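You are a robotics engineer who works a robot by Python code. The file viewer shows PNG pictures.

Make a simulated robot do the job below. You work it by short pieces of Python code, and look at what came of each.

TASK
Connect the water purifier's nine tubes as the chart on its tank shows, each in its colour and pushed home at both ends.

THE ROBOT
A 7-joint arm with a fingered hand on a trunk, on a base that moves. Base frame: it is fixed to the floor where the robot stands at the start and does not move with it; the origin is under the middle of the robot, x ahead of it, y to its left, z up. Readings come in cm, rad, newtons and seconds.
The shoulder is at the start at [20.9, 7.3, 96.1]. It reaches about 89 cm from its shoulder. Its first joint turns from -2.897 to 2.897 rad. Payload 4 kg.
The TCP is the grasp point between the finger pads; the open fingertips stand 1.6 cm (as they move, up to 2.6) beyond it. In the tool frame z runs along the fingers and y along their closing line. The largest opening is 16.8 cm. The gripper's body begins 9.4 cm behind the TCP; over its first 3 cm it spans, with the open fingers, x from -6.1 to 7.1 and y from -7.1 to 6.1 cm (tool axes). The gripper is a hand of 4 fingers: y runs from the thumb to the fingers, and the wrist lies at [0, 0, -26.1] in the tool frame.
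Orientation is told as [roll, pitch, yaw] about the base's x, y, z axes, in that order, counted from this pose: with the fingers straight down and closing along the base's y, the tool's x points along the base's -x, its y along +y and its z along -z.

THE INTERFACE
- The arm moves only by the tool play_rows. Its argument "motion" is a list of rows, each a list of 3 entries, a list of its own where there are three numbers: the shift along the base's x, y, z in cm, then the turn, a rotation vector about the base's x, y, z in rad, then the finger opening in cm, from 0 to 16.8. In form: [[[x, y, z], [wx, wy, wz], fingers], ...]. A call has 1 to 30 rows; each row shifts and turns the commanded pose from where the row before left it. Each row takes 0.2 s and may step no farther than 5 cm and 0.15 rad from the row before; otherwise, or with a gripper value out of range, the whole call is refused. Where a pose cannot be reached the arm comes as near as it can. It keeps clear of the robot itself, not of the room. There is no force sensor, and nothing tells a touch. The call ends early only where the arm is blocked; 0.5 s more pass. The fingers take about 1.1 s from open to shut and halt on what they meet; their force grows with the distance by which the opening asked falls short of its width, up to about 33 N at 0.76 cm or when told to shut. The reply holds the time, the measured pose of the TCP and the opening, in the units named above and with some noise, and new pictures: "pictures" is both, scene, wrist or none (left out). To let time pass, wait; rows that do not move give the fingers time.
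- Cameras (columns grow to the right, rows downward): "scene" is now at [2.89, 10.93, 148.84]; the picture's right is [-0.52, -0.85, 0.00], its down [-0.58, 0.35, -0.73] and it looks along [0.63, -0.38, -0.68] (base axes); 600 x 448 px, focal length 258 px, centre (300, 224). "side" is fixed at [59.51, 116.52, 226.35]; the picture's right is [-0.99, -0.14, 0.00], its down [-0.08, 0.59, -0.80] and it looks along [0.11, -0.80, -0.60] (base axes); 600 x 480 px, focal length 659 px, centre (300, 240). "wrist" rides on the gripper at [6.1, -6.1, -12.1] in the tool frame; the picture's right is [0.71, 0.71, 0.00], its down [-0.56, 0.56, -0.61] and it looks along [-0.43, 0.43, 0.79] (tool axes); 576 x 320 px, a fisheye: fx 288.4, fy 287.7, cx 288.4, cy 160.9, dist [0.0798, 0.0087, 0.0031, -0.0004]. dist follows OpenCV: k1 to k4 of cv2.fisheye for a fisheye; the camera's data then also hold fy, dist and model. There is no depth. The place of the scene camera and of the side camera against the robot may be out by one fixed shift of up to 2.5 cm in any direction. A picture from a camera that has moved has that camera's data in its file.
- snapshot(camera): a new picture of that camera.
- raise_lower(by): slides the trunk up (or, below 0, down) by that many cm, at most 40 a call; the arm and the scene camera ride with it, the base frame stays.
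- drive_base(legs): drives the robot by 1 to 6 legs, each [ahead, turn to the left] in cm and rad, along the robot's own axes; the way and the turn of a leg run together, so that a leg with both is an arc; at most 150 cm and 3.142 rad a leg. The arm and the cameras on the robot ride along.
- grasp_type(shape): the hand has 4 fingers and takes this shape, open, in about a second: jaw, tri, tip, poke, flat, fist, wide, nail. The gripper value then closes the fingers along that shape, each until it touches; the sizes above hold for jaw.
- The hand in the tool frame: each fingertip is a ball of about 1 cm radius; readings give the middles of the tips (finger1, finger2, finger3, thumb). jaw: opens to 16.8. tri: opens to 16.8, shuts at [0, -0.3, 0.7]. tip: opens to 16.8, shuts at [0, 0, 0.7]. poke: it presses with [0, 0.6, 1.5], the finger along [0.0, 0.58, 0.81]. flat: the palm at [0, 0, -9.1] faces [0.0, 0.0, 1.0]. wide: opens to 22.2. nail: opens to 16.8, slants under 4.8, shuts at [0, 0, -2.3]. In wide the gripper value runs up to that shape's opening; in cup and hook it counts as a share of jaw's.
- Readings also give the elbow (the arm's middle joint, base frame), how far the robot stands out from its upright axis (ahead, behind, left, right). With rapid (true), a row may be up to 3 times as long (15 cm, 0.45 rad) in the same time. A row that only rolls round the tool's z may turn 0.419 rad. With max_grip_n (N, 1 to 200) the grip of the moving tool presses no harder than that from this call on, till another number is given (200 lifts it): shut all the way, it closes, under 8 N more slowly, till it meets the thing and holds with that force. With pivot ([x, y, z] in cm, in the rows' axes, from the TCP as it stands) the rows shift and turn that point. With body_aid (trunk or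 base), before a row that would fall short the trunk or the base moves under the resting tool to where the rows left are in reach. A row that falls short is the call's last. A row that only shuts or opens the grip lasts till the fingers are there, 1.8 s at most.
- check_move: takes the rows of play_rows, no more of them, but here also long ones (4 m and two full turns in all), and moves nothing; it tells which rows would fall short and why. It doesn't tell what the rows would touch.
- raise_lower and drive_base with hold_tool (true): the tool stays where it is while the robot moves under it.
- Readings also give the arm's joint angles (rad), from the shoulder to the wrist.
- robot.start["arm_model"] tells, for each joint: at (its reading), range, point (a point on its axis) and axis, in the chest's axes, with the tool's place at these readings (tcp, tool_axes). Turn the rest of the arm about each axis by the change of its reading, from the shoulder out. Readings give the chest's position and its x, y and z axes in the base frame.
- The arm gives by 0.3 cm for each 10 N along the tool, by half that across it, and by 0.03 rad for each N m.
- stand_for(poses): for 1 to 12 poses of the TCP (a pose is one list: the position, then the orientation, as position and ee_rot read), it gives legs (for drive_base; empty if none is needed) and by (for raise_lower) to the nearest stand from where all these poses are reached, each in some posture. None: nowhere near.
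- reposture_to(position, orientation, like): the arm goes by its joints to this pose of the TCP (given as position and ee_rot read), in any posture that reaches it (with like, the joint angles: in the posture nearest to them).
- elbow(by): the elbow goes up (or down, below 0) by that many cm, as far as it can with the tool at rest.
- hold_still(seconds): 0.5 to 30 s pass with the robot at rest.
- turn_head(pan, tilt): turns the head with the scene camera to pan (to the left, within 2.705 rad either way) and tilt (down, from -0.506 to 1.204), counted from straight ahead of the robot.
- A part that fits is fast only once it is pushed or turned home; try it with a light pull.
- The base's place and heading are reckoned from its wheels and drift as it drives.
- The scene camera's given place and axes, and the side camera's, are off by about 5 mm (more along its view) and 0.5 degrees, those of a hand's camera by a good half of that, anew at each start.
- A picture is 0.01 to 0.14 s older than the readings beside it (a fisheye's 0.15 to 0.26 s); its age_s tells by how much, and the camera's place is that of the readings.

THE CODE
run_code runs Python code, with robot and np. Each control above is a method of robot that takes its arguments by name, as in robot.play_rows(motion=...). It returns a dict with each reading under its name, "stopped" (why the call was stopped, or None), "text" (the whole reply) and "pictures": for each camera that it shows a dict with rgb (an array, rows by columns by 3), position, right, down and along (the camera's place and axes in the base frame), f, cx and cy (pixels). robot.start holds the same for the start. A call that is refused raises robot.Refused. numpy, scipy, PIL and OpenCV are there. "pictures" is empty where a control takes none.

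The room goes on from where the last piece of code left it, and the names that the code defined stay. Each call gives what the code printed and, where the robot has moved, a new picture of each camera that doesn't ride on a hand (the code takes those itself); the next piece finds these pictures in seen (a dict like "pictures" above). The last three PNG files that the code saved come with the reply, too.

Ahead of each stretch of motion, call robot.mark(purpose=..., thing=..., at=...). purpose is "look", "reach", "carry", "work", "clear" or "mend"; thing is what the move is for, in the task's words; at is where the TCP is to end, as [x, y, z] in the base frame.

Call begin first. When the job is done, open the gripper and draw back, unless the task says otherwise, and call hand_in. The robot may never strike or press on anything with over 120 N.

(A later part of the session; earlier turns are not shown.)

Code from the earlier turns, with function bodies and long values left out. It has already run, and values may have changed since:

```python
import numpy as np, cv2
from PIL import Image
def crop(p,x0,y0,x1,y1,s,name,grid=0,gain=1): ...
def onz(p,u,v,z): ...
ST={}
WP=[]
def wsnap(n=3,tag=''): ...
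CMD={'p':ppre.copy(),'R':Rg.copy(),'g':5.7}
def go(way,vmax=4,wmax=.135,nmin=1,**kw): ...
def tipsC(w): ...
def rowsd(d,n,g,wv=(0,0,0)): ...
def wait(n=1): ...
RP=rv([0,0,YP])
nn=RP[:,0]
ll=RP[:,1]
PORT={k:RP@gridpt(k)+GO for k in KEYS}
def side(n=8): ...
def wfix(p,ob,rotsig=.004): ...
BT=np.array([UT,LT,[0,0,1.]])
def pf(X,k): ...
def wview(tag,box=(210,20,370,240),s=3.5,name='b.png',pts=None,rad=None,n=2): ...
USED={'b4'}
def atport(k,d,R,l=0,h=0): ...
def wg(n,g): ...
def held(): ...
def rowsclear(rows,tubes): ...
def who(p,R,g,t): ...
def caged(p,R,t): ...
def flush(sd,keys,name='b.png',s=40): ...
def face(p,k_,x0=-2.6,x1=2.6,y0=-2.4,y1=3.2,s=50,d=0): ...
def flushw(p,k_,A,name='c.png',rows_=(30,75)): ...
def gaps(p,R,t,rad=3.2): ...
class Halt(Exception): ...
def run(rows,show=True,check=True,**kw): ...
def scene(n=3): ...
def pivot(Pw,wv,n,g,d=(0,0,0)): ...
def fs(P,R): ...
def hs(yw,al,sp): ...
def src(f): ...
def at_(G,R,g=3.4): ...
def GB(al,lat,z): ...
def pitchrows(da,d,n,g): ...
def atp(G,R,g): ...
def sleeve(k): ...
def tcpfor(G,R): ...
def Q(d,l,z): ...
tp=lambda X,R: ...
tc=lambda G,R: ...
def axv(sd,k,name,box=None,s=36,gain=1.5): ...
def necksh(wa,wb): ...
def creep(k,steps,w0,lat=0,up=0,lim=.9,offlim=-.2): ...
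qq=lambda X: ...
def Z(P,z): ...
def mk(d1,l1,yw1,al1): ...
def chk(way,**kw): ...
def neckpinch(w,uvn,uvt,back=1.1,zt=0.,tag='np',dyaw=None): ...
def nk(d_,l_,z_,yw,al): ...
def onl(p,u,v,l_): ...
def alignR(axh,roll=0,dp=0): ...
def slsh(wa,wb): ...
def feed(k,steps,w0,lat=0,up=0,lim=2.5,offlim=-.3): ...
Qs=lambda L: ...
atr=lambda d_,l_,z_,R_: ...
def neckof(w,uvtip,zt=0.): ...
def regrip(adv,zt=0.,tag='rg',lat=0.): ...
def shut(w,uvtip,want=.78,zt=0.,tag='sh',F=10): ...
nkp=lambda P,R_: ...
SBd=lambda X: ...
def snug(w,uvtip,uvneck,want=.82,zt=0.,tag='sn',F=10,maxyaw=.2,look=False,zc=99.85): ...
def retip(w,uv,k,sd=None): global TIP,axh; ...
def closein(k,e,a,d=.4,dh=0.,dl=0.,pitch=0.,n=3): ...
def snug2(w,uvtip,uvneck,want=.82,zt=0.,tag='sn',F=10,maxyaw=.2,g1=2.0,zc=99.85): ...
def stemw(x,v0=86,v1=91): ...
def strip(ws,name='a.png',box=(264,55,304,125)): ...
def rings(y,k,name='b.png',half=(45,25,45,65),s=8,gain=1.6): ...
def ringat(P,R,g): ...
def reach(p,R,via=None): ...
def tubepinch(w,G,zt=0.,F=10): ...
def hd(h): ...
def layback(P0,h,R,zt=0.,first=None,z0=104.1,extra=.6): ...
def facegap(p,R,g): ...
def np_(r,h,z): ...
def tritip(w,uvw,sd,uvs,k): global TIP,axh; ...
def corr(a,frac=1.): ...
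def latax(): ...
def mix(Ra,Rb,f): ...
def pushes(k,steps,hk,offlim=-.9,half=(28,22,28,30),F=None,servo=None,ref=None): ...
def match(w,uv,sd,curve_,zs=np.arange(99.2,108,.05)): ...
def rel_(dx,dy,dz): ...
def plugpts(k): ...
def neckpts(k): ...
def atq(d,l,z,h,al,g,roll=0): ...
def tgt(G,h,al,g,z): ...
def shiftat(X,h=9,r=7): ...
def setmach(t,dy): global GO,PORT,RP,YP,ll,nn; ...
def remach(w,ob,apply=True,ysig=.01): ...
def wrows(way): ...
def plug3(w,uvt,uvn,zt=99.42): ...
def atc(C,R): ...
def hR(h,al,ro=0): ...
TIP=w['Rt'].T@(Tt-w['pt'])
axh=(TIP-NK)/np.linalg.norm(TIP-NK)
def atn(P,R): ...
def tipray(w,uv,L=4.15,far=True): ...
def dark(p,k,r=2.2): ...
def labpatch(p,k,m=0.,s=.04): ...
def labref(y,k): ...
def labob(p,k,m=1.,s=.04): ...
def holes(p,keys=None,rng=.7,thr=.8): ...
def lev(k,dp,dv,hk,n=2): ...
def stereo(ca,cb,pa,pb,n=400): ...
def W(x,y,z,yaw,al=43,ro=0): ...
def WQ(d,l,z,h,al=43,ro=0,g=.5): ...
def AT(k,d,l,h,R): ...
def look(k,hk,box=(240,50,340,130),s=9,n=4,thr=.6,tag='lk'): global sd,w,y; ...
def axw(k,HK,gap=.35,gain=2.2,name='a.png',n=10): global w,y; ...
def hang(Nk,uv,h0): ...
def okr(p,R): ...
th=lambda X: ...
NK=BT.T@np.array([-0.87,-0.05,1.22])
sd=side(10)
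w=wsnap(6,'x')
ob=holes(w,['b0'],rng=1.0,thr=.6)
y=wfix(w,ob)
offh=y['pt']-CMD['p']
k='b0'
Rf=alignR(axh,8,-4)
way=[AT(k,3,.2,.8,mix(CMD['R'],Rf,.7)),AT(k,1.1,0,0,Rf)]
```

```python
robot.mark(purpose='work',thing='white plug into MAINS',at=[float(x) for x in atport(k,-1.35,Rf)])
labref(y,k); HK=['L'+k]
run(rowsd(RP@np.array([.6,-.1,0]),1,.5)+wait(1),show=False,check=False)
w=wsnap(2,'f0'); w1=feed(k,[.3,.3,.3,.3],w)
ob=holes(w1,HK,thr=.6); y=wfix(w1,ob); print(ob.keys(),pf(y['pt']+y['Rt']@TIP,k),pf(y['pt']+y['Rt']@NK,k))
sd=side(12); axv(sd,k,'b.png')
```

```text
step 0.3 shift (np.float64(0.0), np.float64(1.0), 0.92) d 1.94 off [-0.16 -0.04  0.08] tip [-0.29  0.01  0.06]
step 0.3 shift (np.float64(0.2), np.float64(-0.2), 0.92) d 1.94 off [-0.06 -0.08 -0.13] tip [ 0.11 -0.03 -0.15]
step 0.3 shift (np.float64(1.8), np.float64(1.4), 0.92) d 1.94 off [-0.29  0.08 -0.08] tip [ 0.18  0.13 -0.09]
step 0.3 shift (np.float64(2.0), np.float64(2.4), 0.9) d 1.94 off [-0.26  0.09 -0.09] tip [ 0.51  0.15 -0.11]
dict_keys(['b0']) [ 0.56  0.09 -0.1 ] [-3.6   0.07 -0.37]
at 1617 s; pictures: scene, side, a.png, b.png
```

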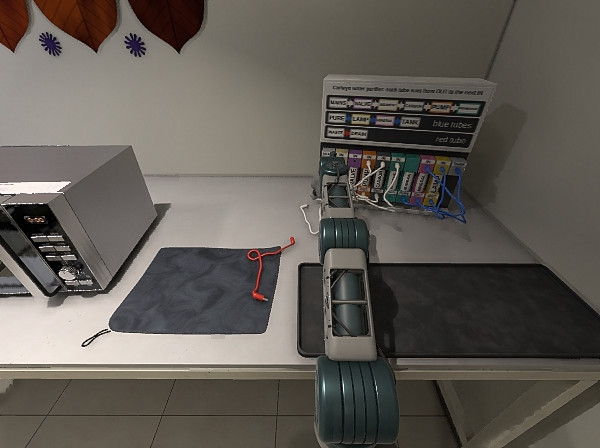

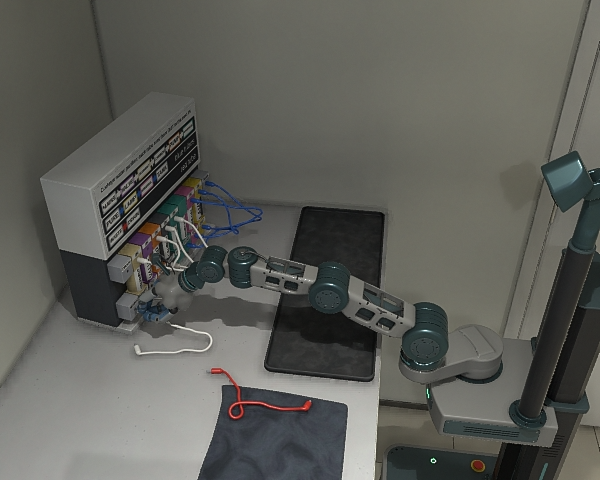

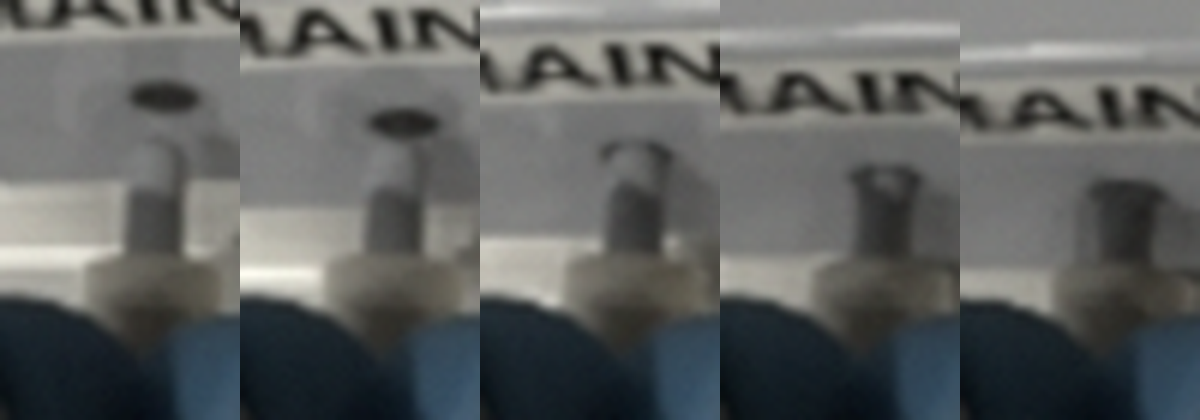

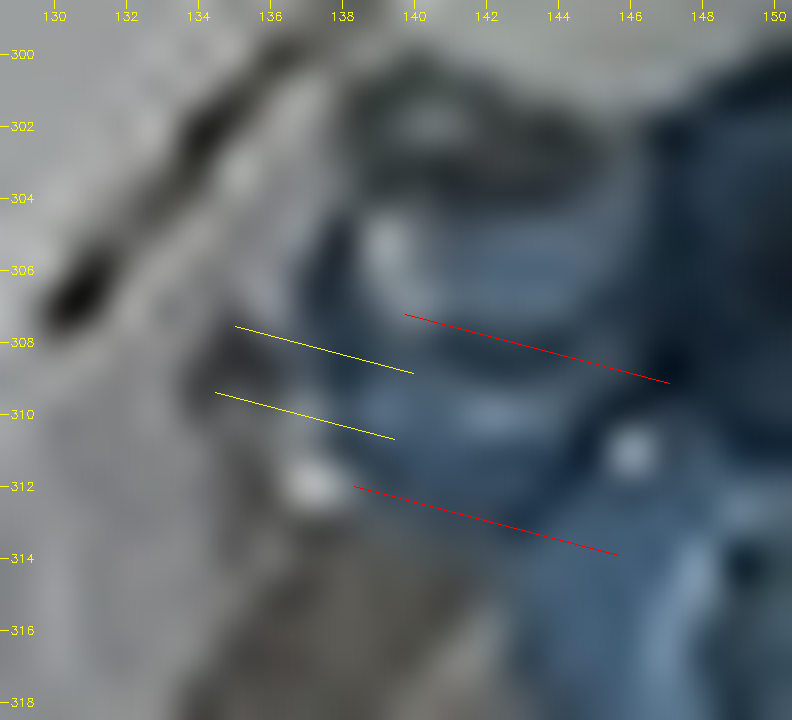

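```python
y=lev(k,0,[.15,-.07,.33],HK,n=1)
y=pushes(k,[.25,.25,.22,.2],HK,offlim=-.85,F=28,servo=(-.03,.05),ref=NK)
sd=side(12); axv(sd,k,'b.png')
```

```text
1 NK [-3.36 -0.1  -0.04] off [-0.12 -0.08 -0.08] d 1.94
0 1 pt [-3.36 -0.1  -0.04] off [-0.12 -0.08 -0.08] d 1.94 0.78
0.25 1 pt [-3.31  0.02  0.06] off [-0.31 -0.02 -0.06] d 1.94 0.73
0.25 1 pt [-3.24  0.02  0.19] off [-0.49  0.03  0.08] d 2.07 0.73
0.22 1 pt [-3.06  0.11 -0.05] off [-0.53  0.16 -0.04] d 2.07 0.73
0.2 1 pt [-2.71 -0.04  0.06] off [-0.38  0.13 -0.01] d 2.07 0.72
at 1620 s; pictures: scene, side, a.png, b.png
```

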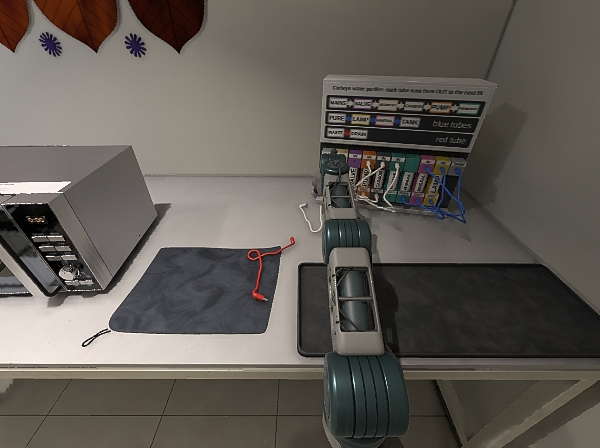

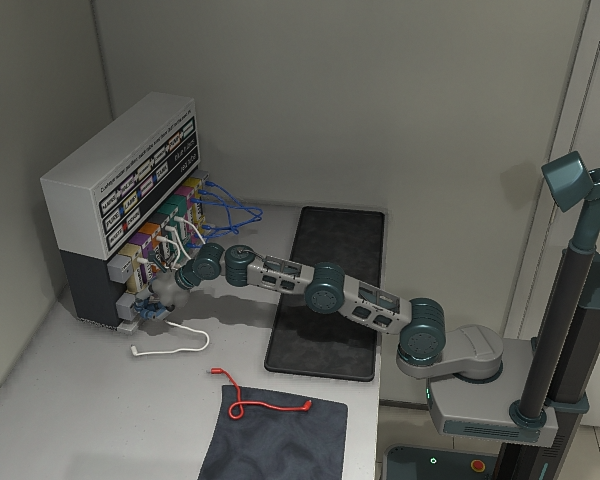

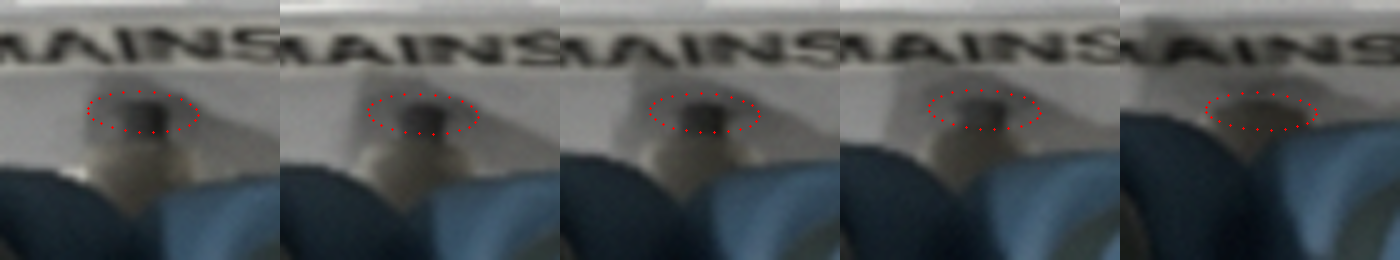

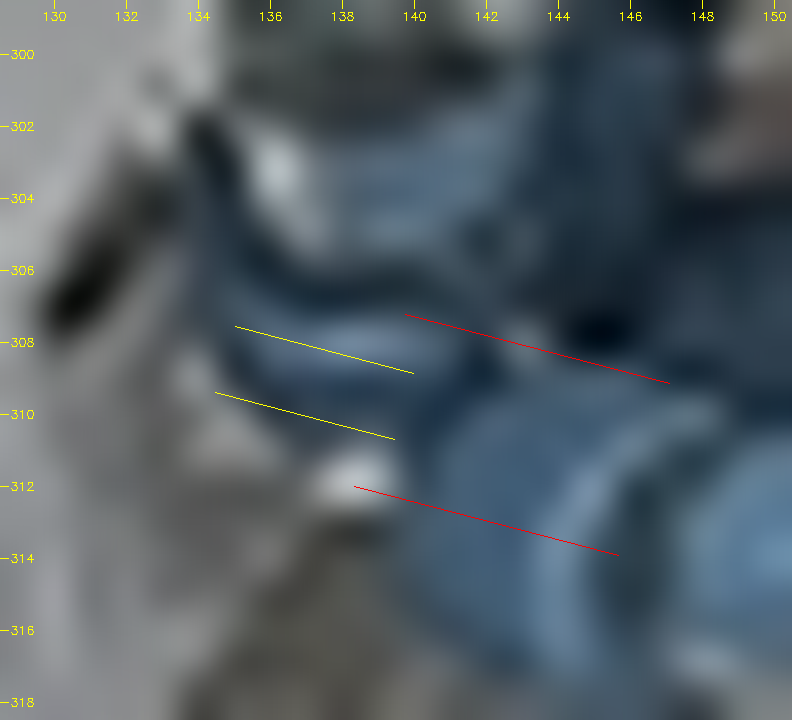

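```python
y=pushes(k,[.2],HK,offlim=-.85,F=28,ref=NK); a1=np.array(Image.open('a.png'))
y=pushes(k,[-.7,-.5],HK,offlim=-.85,F=8,ref=NK); a2=np.array(Image.open('a.png'))
h=min(a1.shape[0],a2.shape[0]); Image.fromarray(np.hstack([a1[:h],a2[:h]])).save('a.png')
sd=side(12); axv(sd,k,'b.png')
```

```text
0 1 pt [-2.71 -0.04  0.06] off [-0.38  0.13 -0.01] d 2.07 0.72
0.2 0 pt [-2.6   0.07  0.14] off [-0.47  0.25  0.06] d 2.07 0.73
0 0 pt [-2.6   0.07  0.14] off [-0.47  0.25  0.06] d 2.07 0.73
-0.7 0 pt [-2.94 -0.15  0.13] off [-0.12  0.02  0.05] d 2.07 0.72
-0.5 0 pt [-3.34 -0.32  0.05] off [-0.03 -0.15 -0.04] d 1.77 0.65
at 1623 s; pictures: scene, side, a.png, b.png
```

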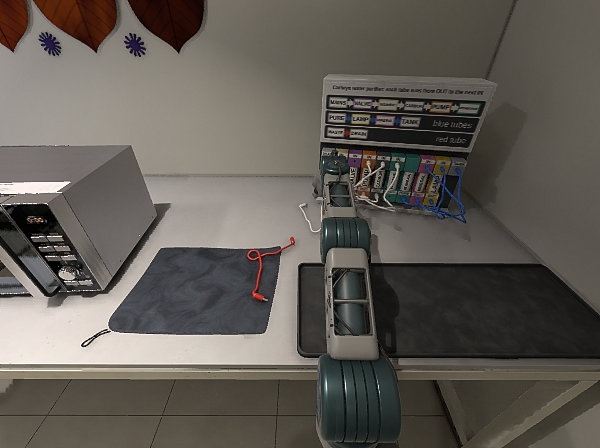

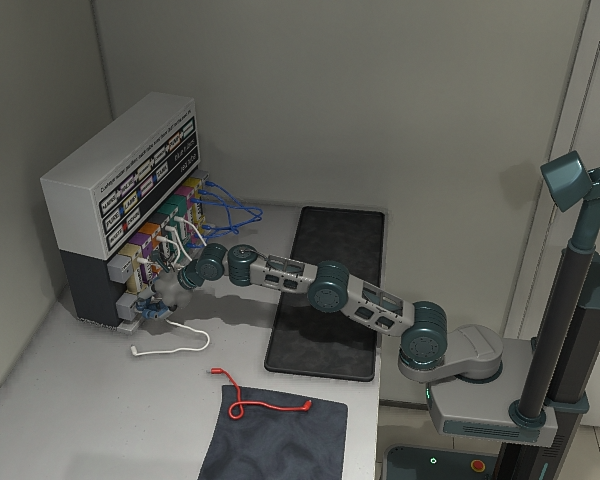

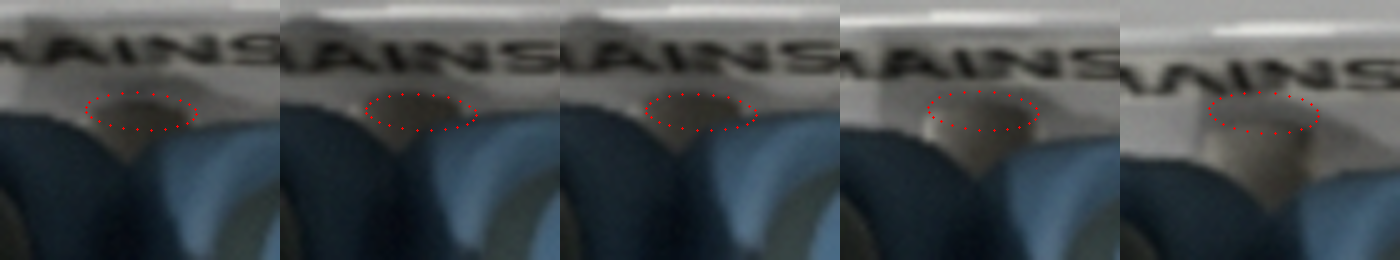

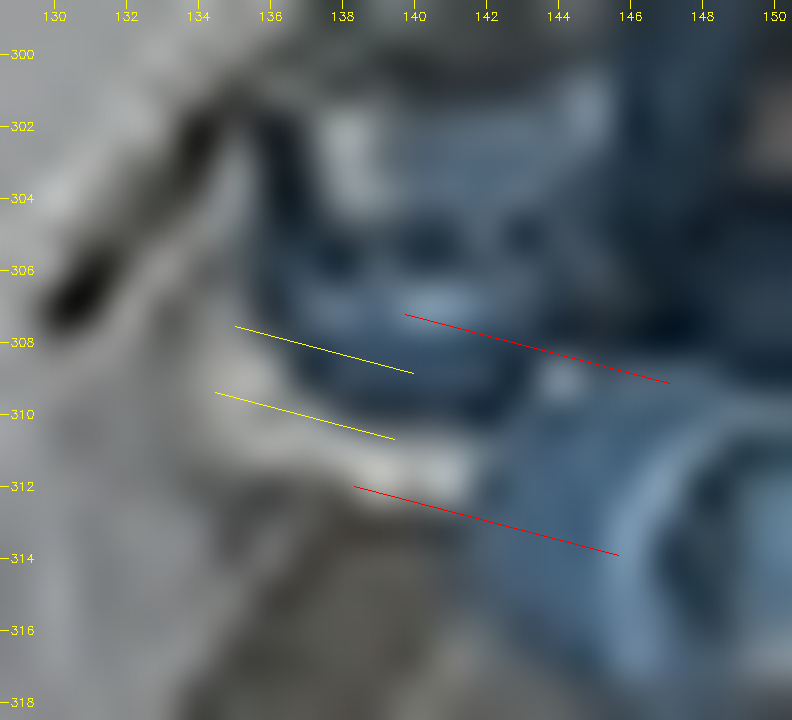

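```python
crop(sd,115,315,220,370,10,'a.png',5,1.2)
pts=[(133,345.3),(135.3,354.7),(142,353.8),(150,352.5),(160,352.5),(175,351.8),(190,349.5),(203,348)]
for uv in pts: print(uv,qq(onz(sd,*uv,99.6)))
robot.mark(purpose='clear',thing='white plug in MAINS',at=[float(x) for x in CMD['p']-2.5*nn+[0,0,3]])
R=CMD['R']; p=CMD['p'].copy()
run(rowsd(-.2*nn,1,3.2)+wg(1,3.2)+rowsd(-1.0*nn+[0,0,1.6],1,3.2)+rowsd(-1.2*nn+ll*.8+[0,0,1.8],1,3.2),show=False,check=False,max_grip_n=12)
sd=side(16); flush(sd,['b0','b1','t1'],'b.png'); USED.add('b0')
```

```text
(133, 345.3) [[ 2.4  21.72 99.6 ]]
(135.3, 354.7) [[ 4.71 24.44 99.6 ]]
(142, 353.8) [[ 6.18 23.59 99.6 ]]
(150, 352.5) [[ 7.89 22.49 99.6 ]]
(160, 352.5) [[10.33 21.62 99.6 ]]
(175, 351.8) [[13.87 20.09 99.6 ]]
(190, 349.5) [[17.16 18.05 99.6 ]]
(203, 348) [[20.11 16.43 99.6 ]]
at 1624 s; pictures: scene, side, a.png, b.png
```

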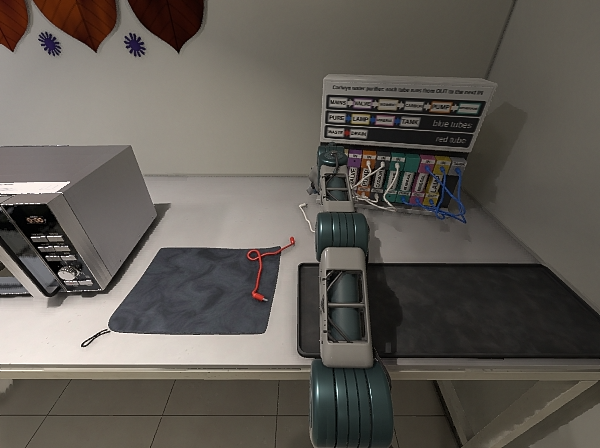

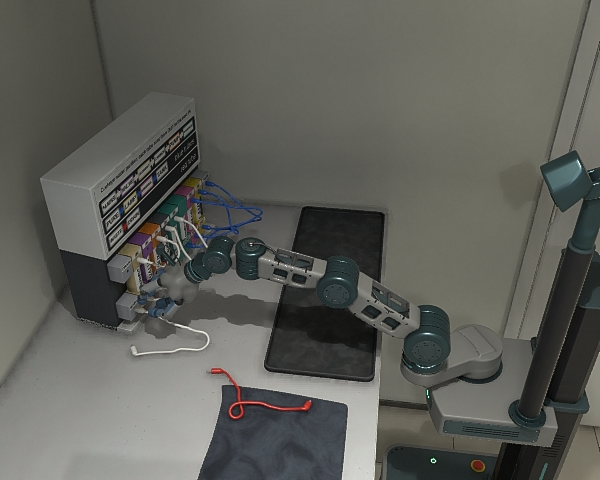

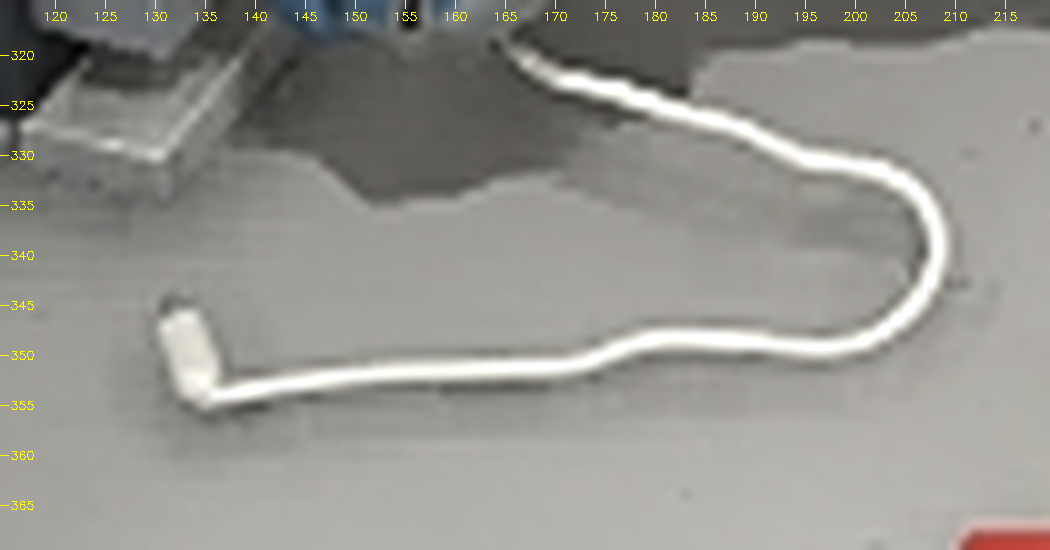

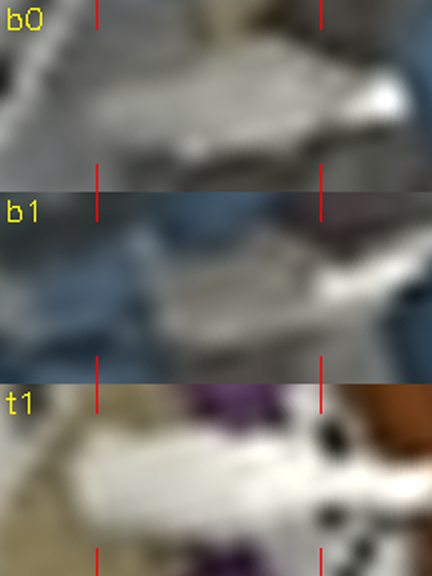

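```python
print(okr(*tgt(Q(2.5,28,0),25,42,.5,104.6)[:2]),okr(*tgt(Q(3.5,27.5,0),25,42,.5,104.6)[:2]),okr(*tgt(Q(3.5,27.5,0),25,38,.5,104.6)[:2]),okr(*tgt(Q(6.9,25.4,0),28,43,.5,99.85)[:2]))
off=np.array([-.1,-.1,0]); G=Q(6.45,23.45,99.6)
way=[tgt(Q(6.6,21.5,0),8,41,3.2,109),tgt(Q(6.3,24.5,0),16,42,3.2,105),tgt(G,18,43,3.2,101.6)]
print(chk(way,vmax=2.5))
robot.mark(purpose='reach',thing='last white tube, loose end',at=[float(x) for x in way[-1][0]-[0,0,1.7]])
go(way,vmax=2.5,wmax=.1); run(wait(1),show=False)
w=wview('hov',box=(200,40,400,260),s=4,pts=[G,Q(4.7,24.4,99.7)])
sd=side(16); flush(sd,['b0','b1','t1'],'a.png')
```

```text
5.6 3.5 ok ok
ok
t 1626.9 p [113.99, 3.44, 103.47] e [-0.651, 0.541, 2.268] g 3.17 q [-0.569, 0.503, 1.066, 0.581, -0.031, 0.675, 2.354] chest [21.62, -11.01, 110.29]
at 1627 s; pictures: scene, side, b.png, a.png
```

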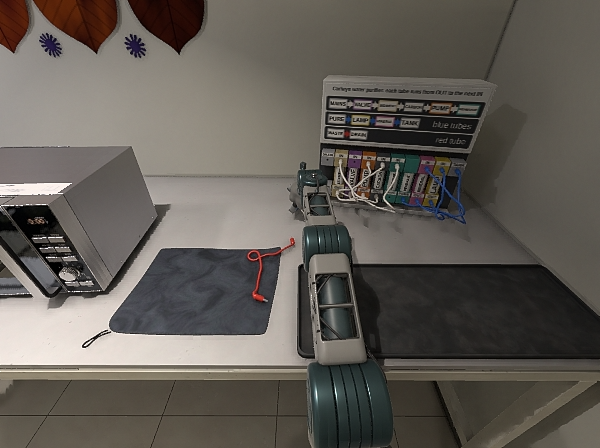

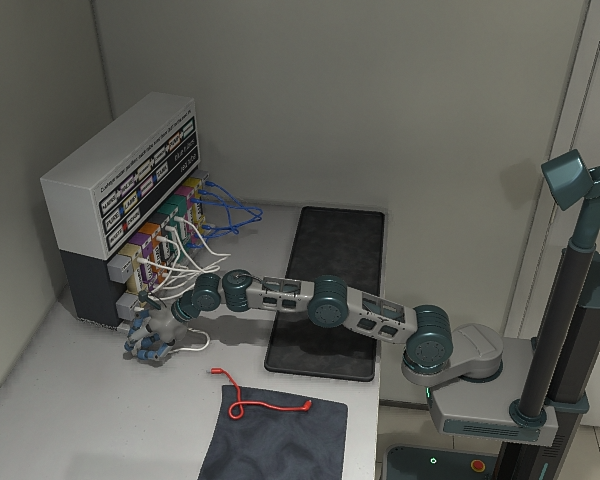

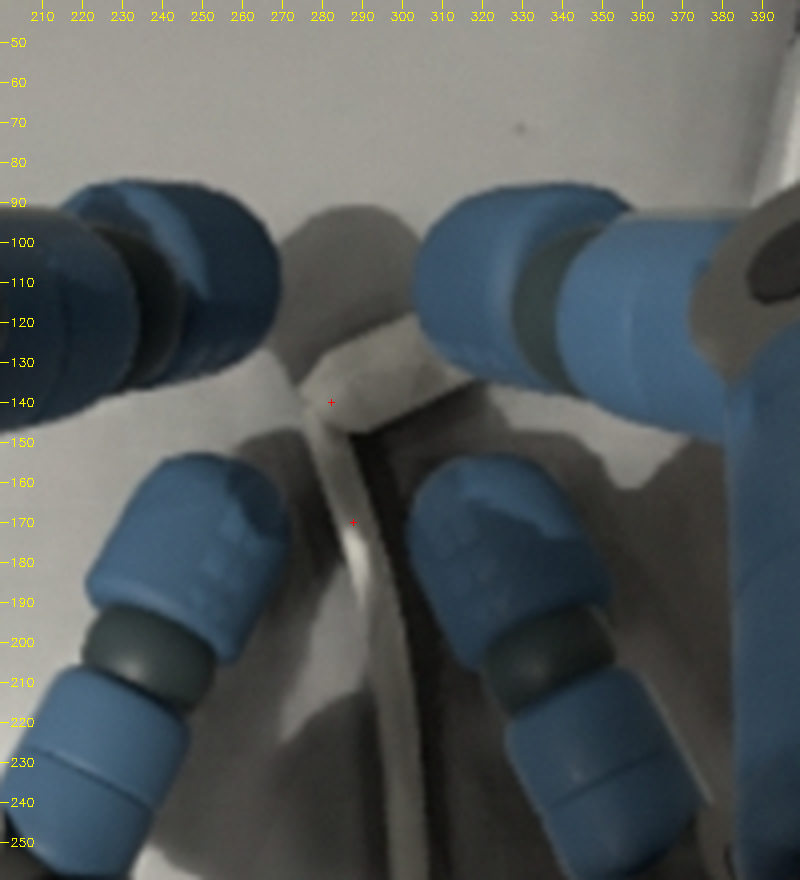

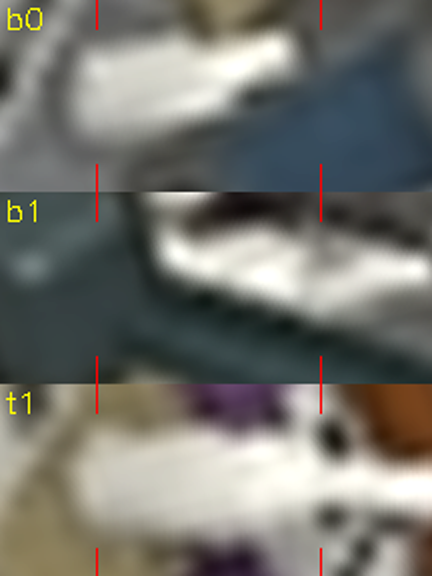

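```python
G=onz(w,287.3,168,99.6); print(qq(G))
Gc=tubepinch(w,G,F=10)
w=wview('tp',box=(220,50,380,220),s=4,name='a.png'); print(tipsC(w)[:,2].round(2),(np.array(ST['fingertips'])@BT.T).round(2).tolist())
robot.mark(purpose='mend',thing='last white tube, straighten the loose plug',at=[float(x) for x in tgt(Q(8.5,24.5,0),25,42,.5,99.95)[0]])
run(rowsd([0,0,1.6],2,.5)+wait(1),show=False,check=False); held()
w=wview('tp',box=(220,50,380,220),s=4)
```

```text
[[ 6.33 23.53 99.6 ]]
t 1629.0 d 1.9 g 1.44
[101.33  99.94  99.95 101.23] [[0.69, -0.63, 0.21], [-0.92, -0.98, 0.53], [-0.97, 0.93, 0.47], [0.72, 0.75, 0.41]]
t 1630.7 d 1.87 g 1.43
at 1631 s; pictures: scene, side, a.png, b.png
```

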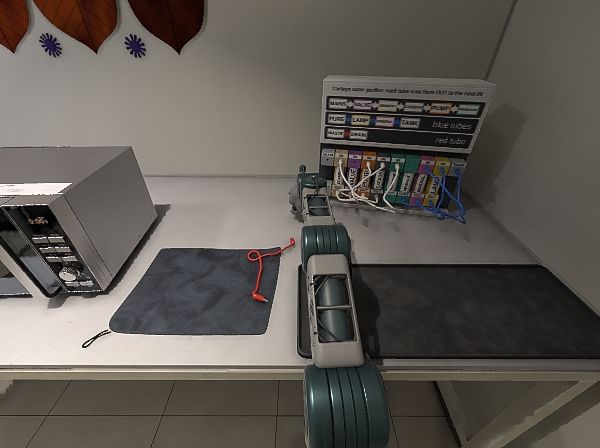

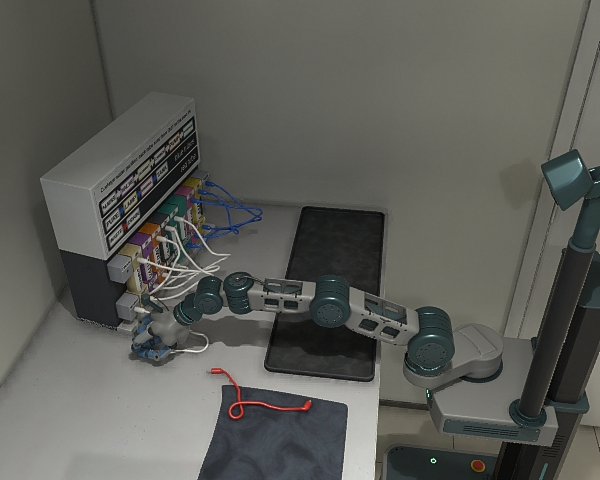

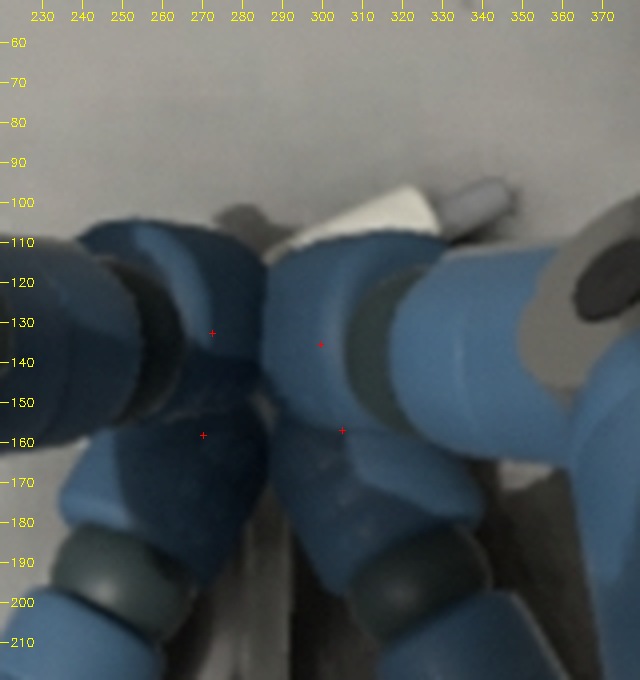

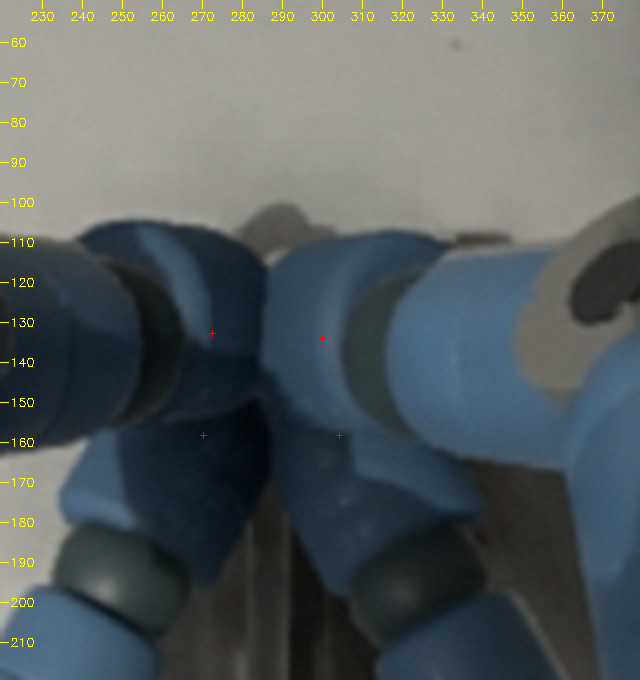

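```python
sd2=side(16); crop(sd2,115,315,220,370,10,'a.png',5,1.4)
w=wsnap(8,'x'); crop(w,230,90,360,300,4.5,'b.png',10,2.6)
print(tipsC(w).round(2),qq(tipsC(w)))
```

```text
[[114.32   3.08 102.76]
 [113.31   2.69 101.5 ]
 [113.11   4.55 101.47]
 [114.24   4.49 102.74]] [[  5.36  23.28 102.76]
 [  6.27  22.69 101.5 ]
 [  6.85  24.47 101.47]
 [  5.74  24.64 102.74]]
at 1633 s; pictures: a.png, b.png
```

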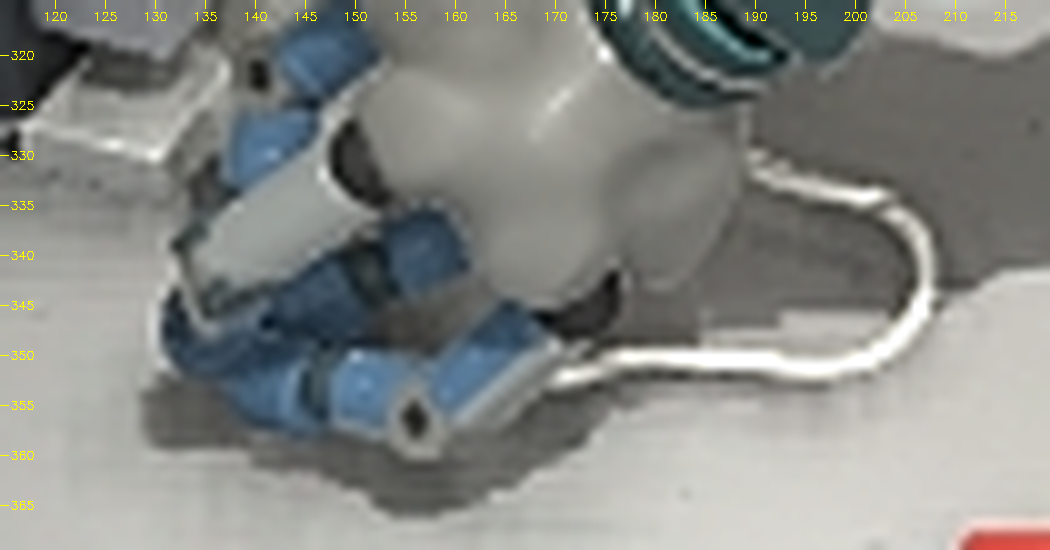

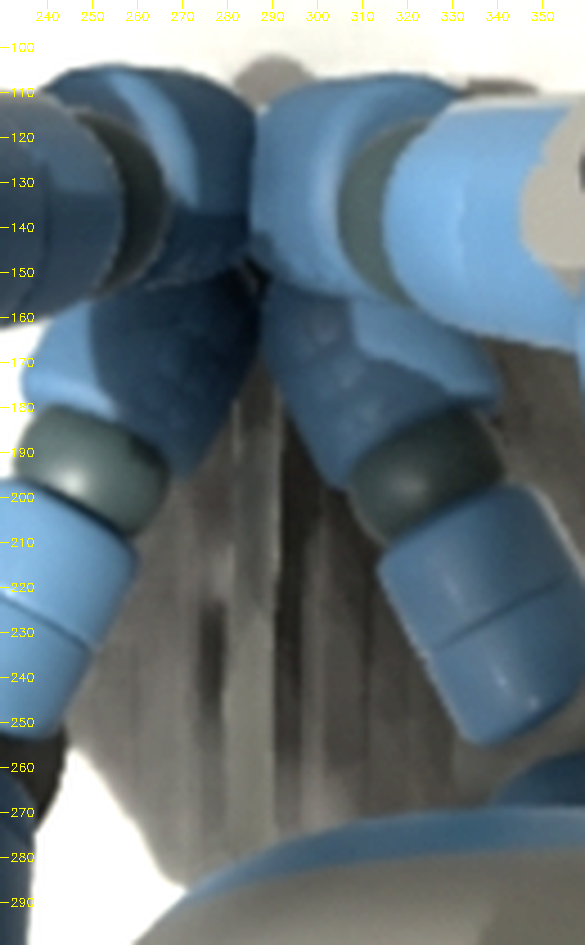

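```python
print(len(WP))
last=None
for x in WP:
    st=x['st']
    if st['t']==last or st['t']<1150: continue
    last=st['t']; f=np.array(st['fingertips'])
    if st['gripper_width']<2.2 and x['tag'] not in('push','feed','lev'):
        print(x['tag'],st['t'],'g',st['gripper_width'],'d',np.linalg.norm(f[1]-f[2]).round(2),'up',np.linalg.norm(f[0]-f[3]).round(2),'z',tipsC(x)[1:3,2].round(2),'al',np.degrees(np.arcsin(-x['Rt'][2,2])).round(0))
```

```text
741
l2 1154.7 g 1.1 d 1.71 up 1.41 z [105.37 105.39] al 43.0
l3 1162.3 g 1.1 d 1.71 up 1.41 z [100.16 100.19] al 43.0
l6 1172.3 g 0.92 d 1.7 up 1.42 z [104.79 104.81] al 43.0
l7 1180.0 g 0.92 d 1.7 up 1.42 z [100.07 100.09] al 43.0
l10 1184.7 g 0.88 d 1.82 up 1.38 z [100.06 100.04] al 43.0
l11 1186.0 g 0.88 d 1.82 up 1.38 z [102.17 102.16] al 43.0
l12 1188.1 g 1.62 d 2.54 up 2.35 z [100.03 100.06] al 43.0
l13 1194.5 g 1.02 d 1.75 up 1.42 z [100.15 100.03] al 43.0
l14 1195.8 g 0.81 d 2.01 up 1.46 z [100.01 100.11] al 43.0
l15 1196.7 g 0.81 d 2.01 up 1.46 z [99.87 99.97] al 43.0
l16 1197.8 g 0.97 d 1.8 up 1.5 z [100.08 100.09] al 43.0
l17 1200.7 g 0.98 d 1.75 up 1.41 z [105.01 105.01] al 43.0
l18 1206.5 g 0.98 d 1.75 up 1.41 z [100.1 100.1] al 43.0
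l22 1212.5 g 1.8 d 2.4 up 2.52 z [100.06 100.12] al 43.0
l23 1215.7 g 0.98 d 1.85 up 1.45 z [100.02  99.93] al 43.0
l24 1216.8 g 1.71 d 2.45 up 2.51 z [ 99.99 100.06] al 43.0
l25 1218.5 g 1.72 d 2.48 up 2.51 z [99.99 99.96] al 43.0
l26 1219.8 g 1.67 d 2.49 up 2.51 z [100.08 100.07] al 43.0
l27 1221.0 g 0.78 d 1.87 up 1.59 z [100.   100.07] al 43.0
l28 1223.4 g 0.75 d 1.99 up 1.64 z [104.81 104.99] al 42.0
m1 1227.0 g 0.75 d 1.99 up 1.64 z [118.75 119.63] al 35.0
m2 1228.3 g 0.75 d 1.99 up 1.64 z [118.18 119.11] al 37.0
n3 1248.8 g 0.97 d 1.95 up 1.67 z [100.59 100.45] al 42.0
n4 1250.1 g 0.89 d 1.95 up 1.67 z [103.29 103.15] al 43.0
n5 1253.2 g 0.47 d 1.93 up 1.86 z [110.56 110.51] al 42.0
n6 1257.2 g 0.58 d 1.69 up 1.86 z [103.75 103.7 ] al 42.0
n7 1260.0 g 0.57 d 1.69 up 1.86 z [106.2  106.11] al 15.0
n8 1261.3 g 0.58 d 1.69 up 1.86 z [106.32 106.22] al 16.0
o3 1285.1 g 0.91 d 1.87 up 1.34 z [107.24 107.03] al 42.0
o4 1291.4 g 0.91 d 1.87 up 1.34 z [100.28 100.07] al 42.0
p2 1305.7 g 1.78 d 2.15 up 2.38 z [100.11 100.  ] al 40.0
p3 1306.9 g 1.69 d 2.83 up 2.46 z [100.   100.07] al 40.0
q2 1308.3 g 1.55 d 1.81 up 1.46 z [100.38 100.16] al 40.0
q3 1311.9 g 1.5 d 1.77 up 1.45 z [100.27 100.01] al 40.0
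q4 1315.3 g 1.09 d 1.67 up 1.44 z [100.27 100.13] al 41.0
q6 1326.3 g 1.08 d 1.74 up 1.44 z [100.15  99.9 ] al 41.0
q7 1327.4 g 2.08 d 2.76 up 2.69 z [100.   100.11] al 41.0
q8 1329.1 g 2.04 d 2.76 up 2.69 z [100.14 100.25] al 41.0
q9 1331.0 g 2.11 d 2.88 up 2.71 z [100.27 100.33] al 38.0
q11 1335.8 g 1.82 d 2.36 up 2.56 z [100.96 100.9 ] al 39.0
q15 1341.1 g 1.9 d 2.66 up 2.75 z [100.36 100.28] al 33.0
q16 1342.8 g 2.14 d 2.79 up 2.83 z [100.16 100.12] al 33.0
q17 1343.9 g 2.12 d 2.9 up 2.83 z [100.33 100.37] al 33.0
q18 1345.0 g 2.12 d 2.9 up 2.83 z [100.16 100.21] al 35.0
q19 1346.1 g 2.11 d 2.72 up 2.74 z [100.33 100.18] al 33.0
q20 1348.2 g 1.87 d 1.77 up 1.52 z [100.61 100.49] al 33.0
q21 1349.7 g 0.84 d 1.93 up 1.85 z [102.12 102.04] al 33.0
q22 1352.1 g 0.8 d 1.49 up 1.47 z [104.68 104.81] al 24.0
q25 1357.4 g 0.71 d 1.8 up 1.59 z [100.23 100.18] al 42.0
q26 1358.5 g 0.71 d 2.01 up 1.59 z [101.68 101.68] al 42.0
q27 1361.6 g 0.72 d 2.01 up 1.59 z [113.26 113.26] al 42.0
q28 1364.8 g 0.72 d 2.01 up 1.59 z [121.24 121.29] al 22.0
q29 1369.2 g 0.39 d 1.93 up 1.76 z [122.38 122.45] al 38.0
q30 1372.6 g 0.42 d 1.8 up 1.76 z [119.78 119.82] al 35.0
q31 1374.1 g 0.39 d 1.69 up 1.76 z [119.49 119.49] al 37.0
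q33 1382.0 g 0.42 d 1.7 up 1.76 z [119.46 119.51] al 27.0
w2b 1395.7 g 1.31 d 1.76 up 1.74 z [100.54 100.56] al 44.0
w2c 1406.2 g 1.21 d 2.03 up 1.74 z [104.04 104.11] al 43.0
w2d 1415.6 g 1.21 d 1.99 up 1.74 z [107.06 107.4 ] al 42.0
w2e 1421.7 g 1.2 d 1.99 up 1.74 z [106.08 106.42] al 41.0
lk 1428.5 g 1.2 d 1.99 up 1.74 z [106.19 106.87] al 39.0
lk 1434.4 g 1.2 d 1.99 up 1.74 z [106.02 106.7 ] al 39.0
lk 1439.0 g 1.2 d 1.99 up 1.74 z [105.53 106.22] al 41.0
axw 1467.0 g 1.05 d 2.07 up 1.39 z [105.91 106.57] al 33.0
w2g 1472.3 g 1.95 d 2.6 up 2.67 z [100.98 100.98] al 43.0
w2h 1473.8 g 0.99 d 1.79 up 1.44 z [100.12 100.  ] al 43.0
w2i 1476.4 g 0.85 d 1.67 up 1.46 z [106.2  106.21] al 43.0
w2j 1480.7 g 0.85 d 1.67 up 1.46 z [ 99.99 100.  ] al 43.0
w2n 1487.9 g 0.87 d 1.84 up 1.33 z [100.   100.02] al 43.0
w2o 1489.1 g 0.78 d 1.84 up 1.33 z [102.37 102.4 ] al 43.0
w2p 1490.2 g 0.8 d 1.84 up 1.33 z [100.16 100.18] al 43.0
w2q 1491.4 g 2.05 d 2.83 up 2.89 z [100.13 100.33] al 43.0
w2r 1492.1 g 1.99 d 2.72 up 2.89 z [100.24 100.21] al 43.0
w2t 1494.6 g 0.8 d 1.85 up 1.47 z [100.05  99.96] al 43.0
w2u 1495.9 g 0.69 d 1.97 up 1.45 z [101.07 101.05] al 43.0
w2v 1498.2 g 0.54 d 1.8 up 1.95 z [100.07 100.04] al 43.0
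w2w 1499.3 g 0.48 d 1.81 up 1.95 z [101.22 101.21] al 43.0
w2x 1502.4 g 1.86 d 2.64 up 2.62 z [100.02 100.02] al 43.0
w2z 1503.8 g 1.48 d 2.03 up 1.76 z [99.95 99.9 ] al 43.0
w2z2 1508.3 g 0.82 d 2.07 up 1.59 z [101.29 101.24] al 43.0
w2y 1510.9 g 0.75 d 1.85 up 1.44 z [104.84 104.99] al 37.0
w2aa 1513.0 g 0.76 d 1.85 up 1.44 z [100.04 100.2 ] al 42.0
w2ab 1515.2 g 0.46 d 2.02 up 1.78 z [102.23 102.14] al 42.0
w2ac 1518.5 g 0.46 d 1.75 up 1.75 z [108.77 108.63] al 20.0
w2ad 1523.6 g 0.41 d 1.64 up 1.75 z [125.8  125.68] al 15.0
lk 1526.8 g 0.49 d 1.64 up 1.75 z [119.25 119.31] al 37.0
lk 1527.9 g 0.49 d 1.64 up 1.75 z [119.36 119.43] al 36.0
axw 1539.5 g 0.41 d 1.65 up 1.75 z [119.32 119.52] al 32.0
sn 1557.0 g 0.97 d 2.02 up 1.85 z [100.4  100.41] al 43.0
sn 1559.5 g 1.59 d 2.03 up 1.77 z [100.45 100.54] al 43.0
lift 1564.4 g 1.43 d 1.97 up 1.62 z [101.53 101.54] al 43.0
lift 1566.3 g 0.71 d 1.97 up 1.51 z [105.65 105.66] al 43.0
lift 1569.9 g 0.72 d 1.97 up 1.51 z [132.17 132.19] al 30.0
lift 1581.0 g 0.71 d 1.97 up 1.51 z [137.71 137.72] al 30.0
lift 1590.1 g 0.71 d 1.97 up 1.51 z [136.01 136.03] al 14.0
app 1601.0 g 0.71 d 1.97 up 1.51 z [107.41 107.41] al 39.0
app 1603.9 g 0.71 d 1.97 up 1.51 z [107.23 107.24] al 36.0
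app 1606.8 g 0.71 d 1.97 up 1.51 z [121.77 122.29] al 23.0
app 1611.2 g 0.71 d 1.94 up 1.51 z [109.15 109.39] al 38.0
lk 1612.9 g 0.71 d 1.94 up 1.51 z [105.84 106.13] al 43.0
f0 1613.5 g 0.71 d 1.94 up 1.51 z [105.86 106.14] al 43.0
tp 1629.0 g 1.44 d 1.9 up 1.39 z [99.94 99.95] al 43.0
tp 1630.7 g 1.43 d 1.87 up 1.41 z [101.5  101.46] al 43.0
at 1633 s; pictures: none, as the robot has not moved
```

```python
sel=[[x for x in WP if x['tag']==t][-1] for t in ('w2h','w2i','w2n','w2o','l10','l11')]+[[x for x in WP if x['tag']=='tp'][0],w]
ims=[np.array(Image.fromarray(np.clip(x['rgb'][70:270,250:325]*2.0,0,255).astype(np.uint8)).resize((int(75*2.4),int(200*2.4)),Image.LANCZOS)) for x in sel]
Image.fromarray(np.hstack(ims)).save('a.png')
# where is the tube? stereo from the side picture
for uv in ((176,351),(185,350.5),(195,351.5)):
    print(uv,qq(onz(sd2,*uv,99.4)),qq(onz(sd2,*uv,100.4)))
for v in (200,240,270): print(v,[qq(onz(w,285.5,v,z)).tolist() for z in (99.4,100.4,101.2)])
```

```text
(176, 351) [[13.87 19.59 99.4 ]] [[ 14.43  20.41 100.4 ]]
(185, 350.5) [[15.99 18.64 99.4 ]] [[ 16.53  19.47 100.4 ]]
(195, 351.5) [[18.6  18.09 99.4 ]] [[ 19.12  18.92 100.4 ]]
200 [[[8.71, 23.0, 99.4]], [[8.73, 22.98, 100.4]], [[8.74, 22.97, 101.2]]]
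240 [[[11.03, 22.24, 99.4]], [[10.91, 22.26, 100.4]], [[10.82, 22.28, 101.2]]]
270 [[[12.78, 21.66, 99.4]], [[12.56, 21.72, 100.4]], [[12.39, 21.76, 101.2]]]
at 1633 s; pictures: a.png
```

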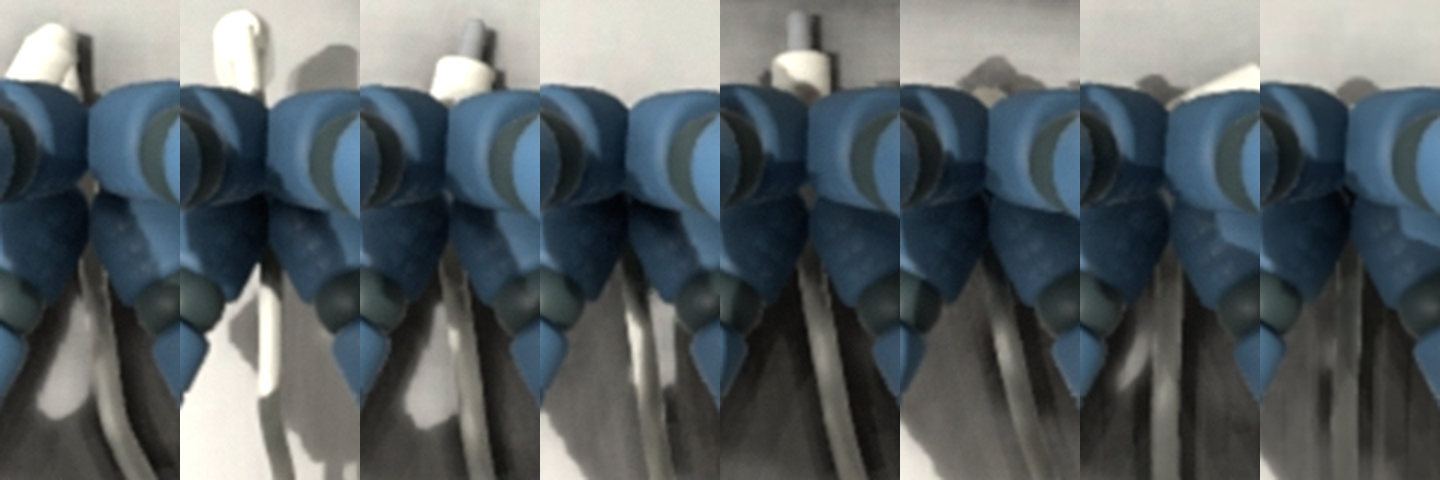

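```python
run(rowsd([0,0,2.6],2,.5)+wait(1),show=False,check=False); held()
w=wview('tp',box=(220,50,380,300),s=4)
sd2=side(16); crop(sd2,115,305,220,370,10,'a.png',5,1.4)
```

```text
t 1633.9 d 1.94 g 0.94
at 1637 s; pictures: scene, side, b.png, a.png
```

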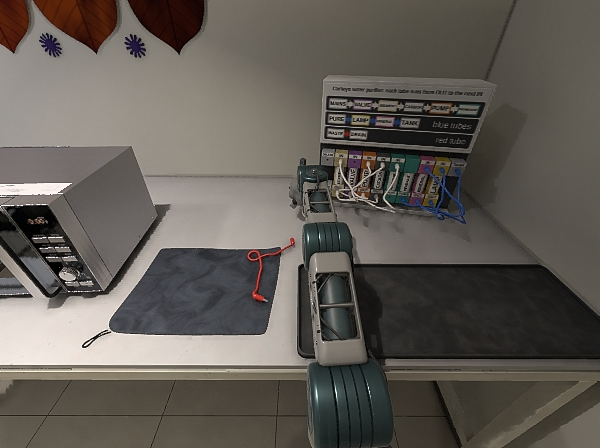

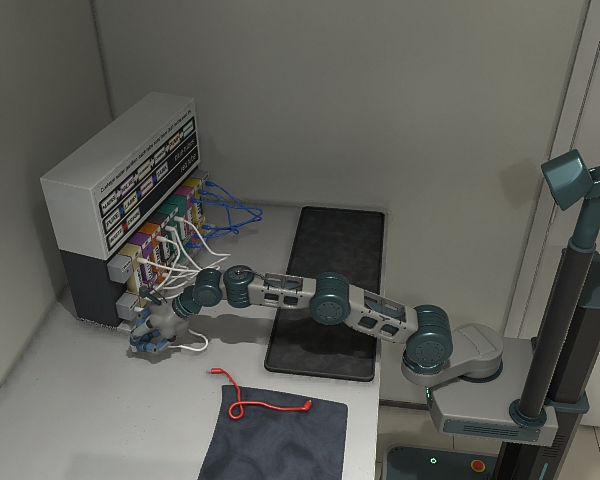

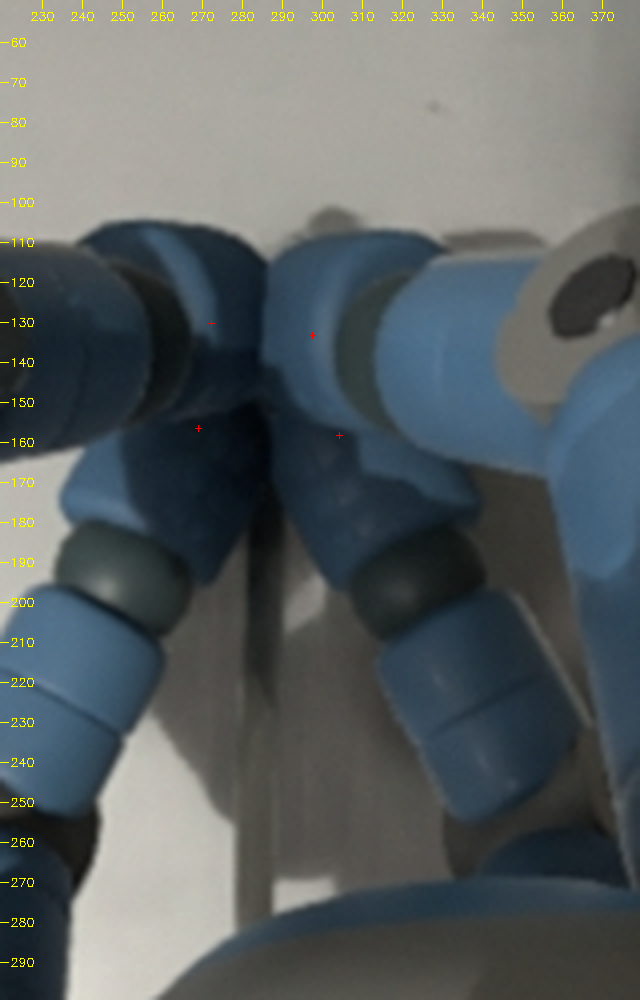

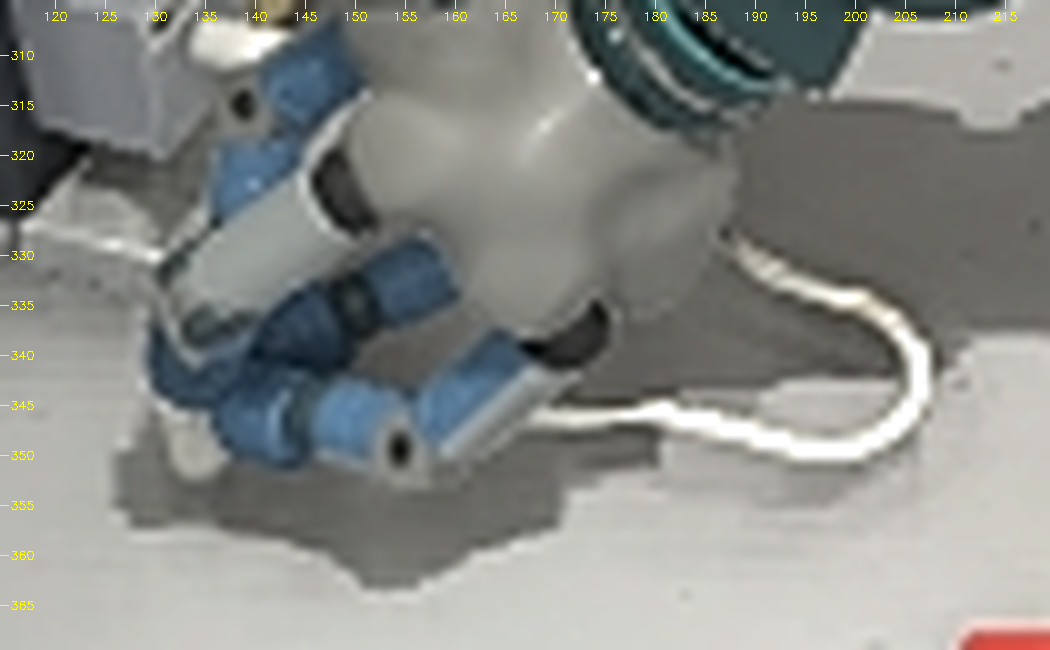

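```python
R=hR(24,41); P0=Q(5.2,26.7,0)
print(okr(at_(Z(P0,105.0),R,.5),R))
layback(P0,34,R,first=[(at_(Z(Q(6,25,0),105.2),mix(CMD['R'],R,.6),.5),mix(CMD['R'],R,.6),.5)],z0=104.3,extra=1.0)
w=wview('lb',box=(220,40,380,220),s=4.5)
sd2=side(16); crop(sd2,115,305,220,380,10,'a.png',5,1.4)
```

```text
ok
t 1642.9 d 1.78 g 0.94
at 1643 s; pictures: scene, side, b.png, a.png
```

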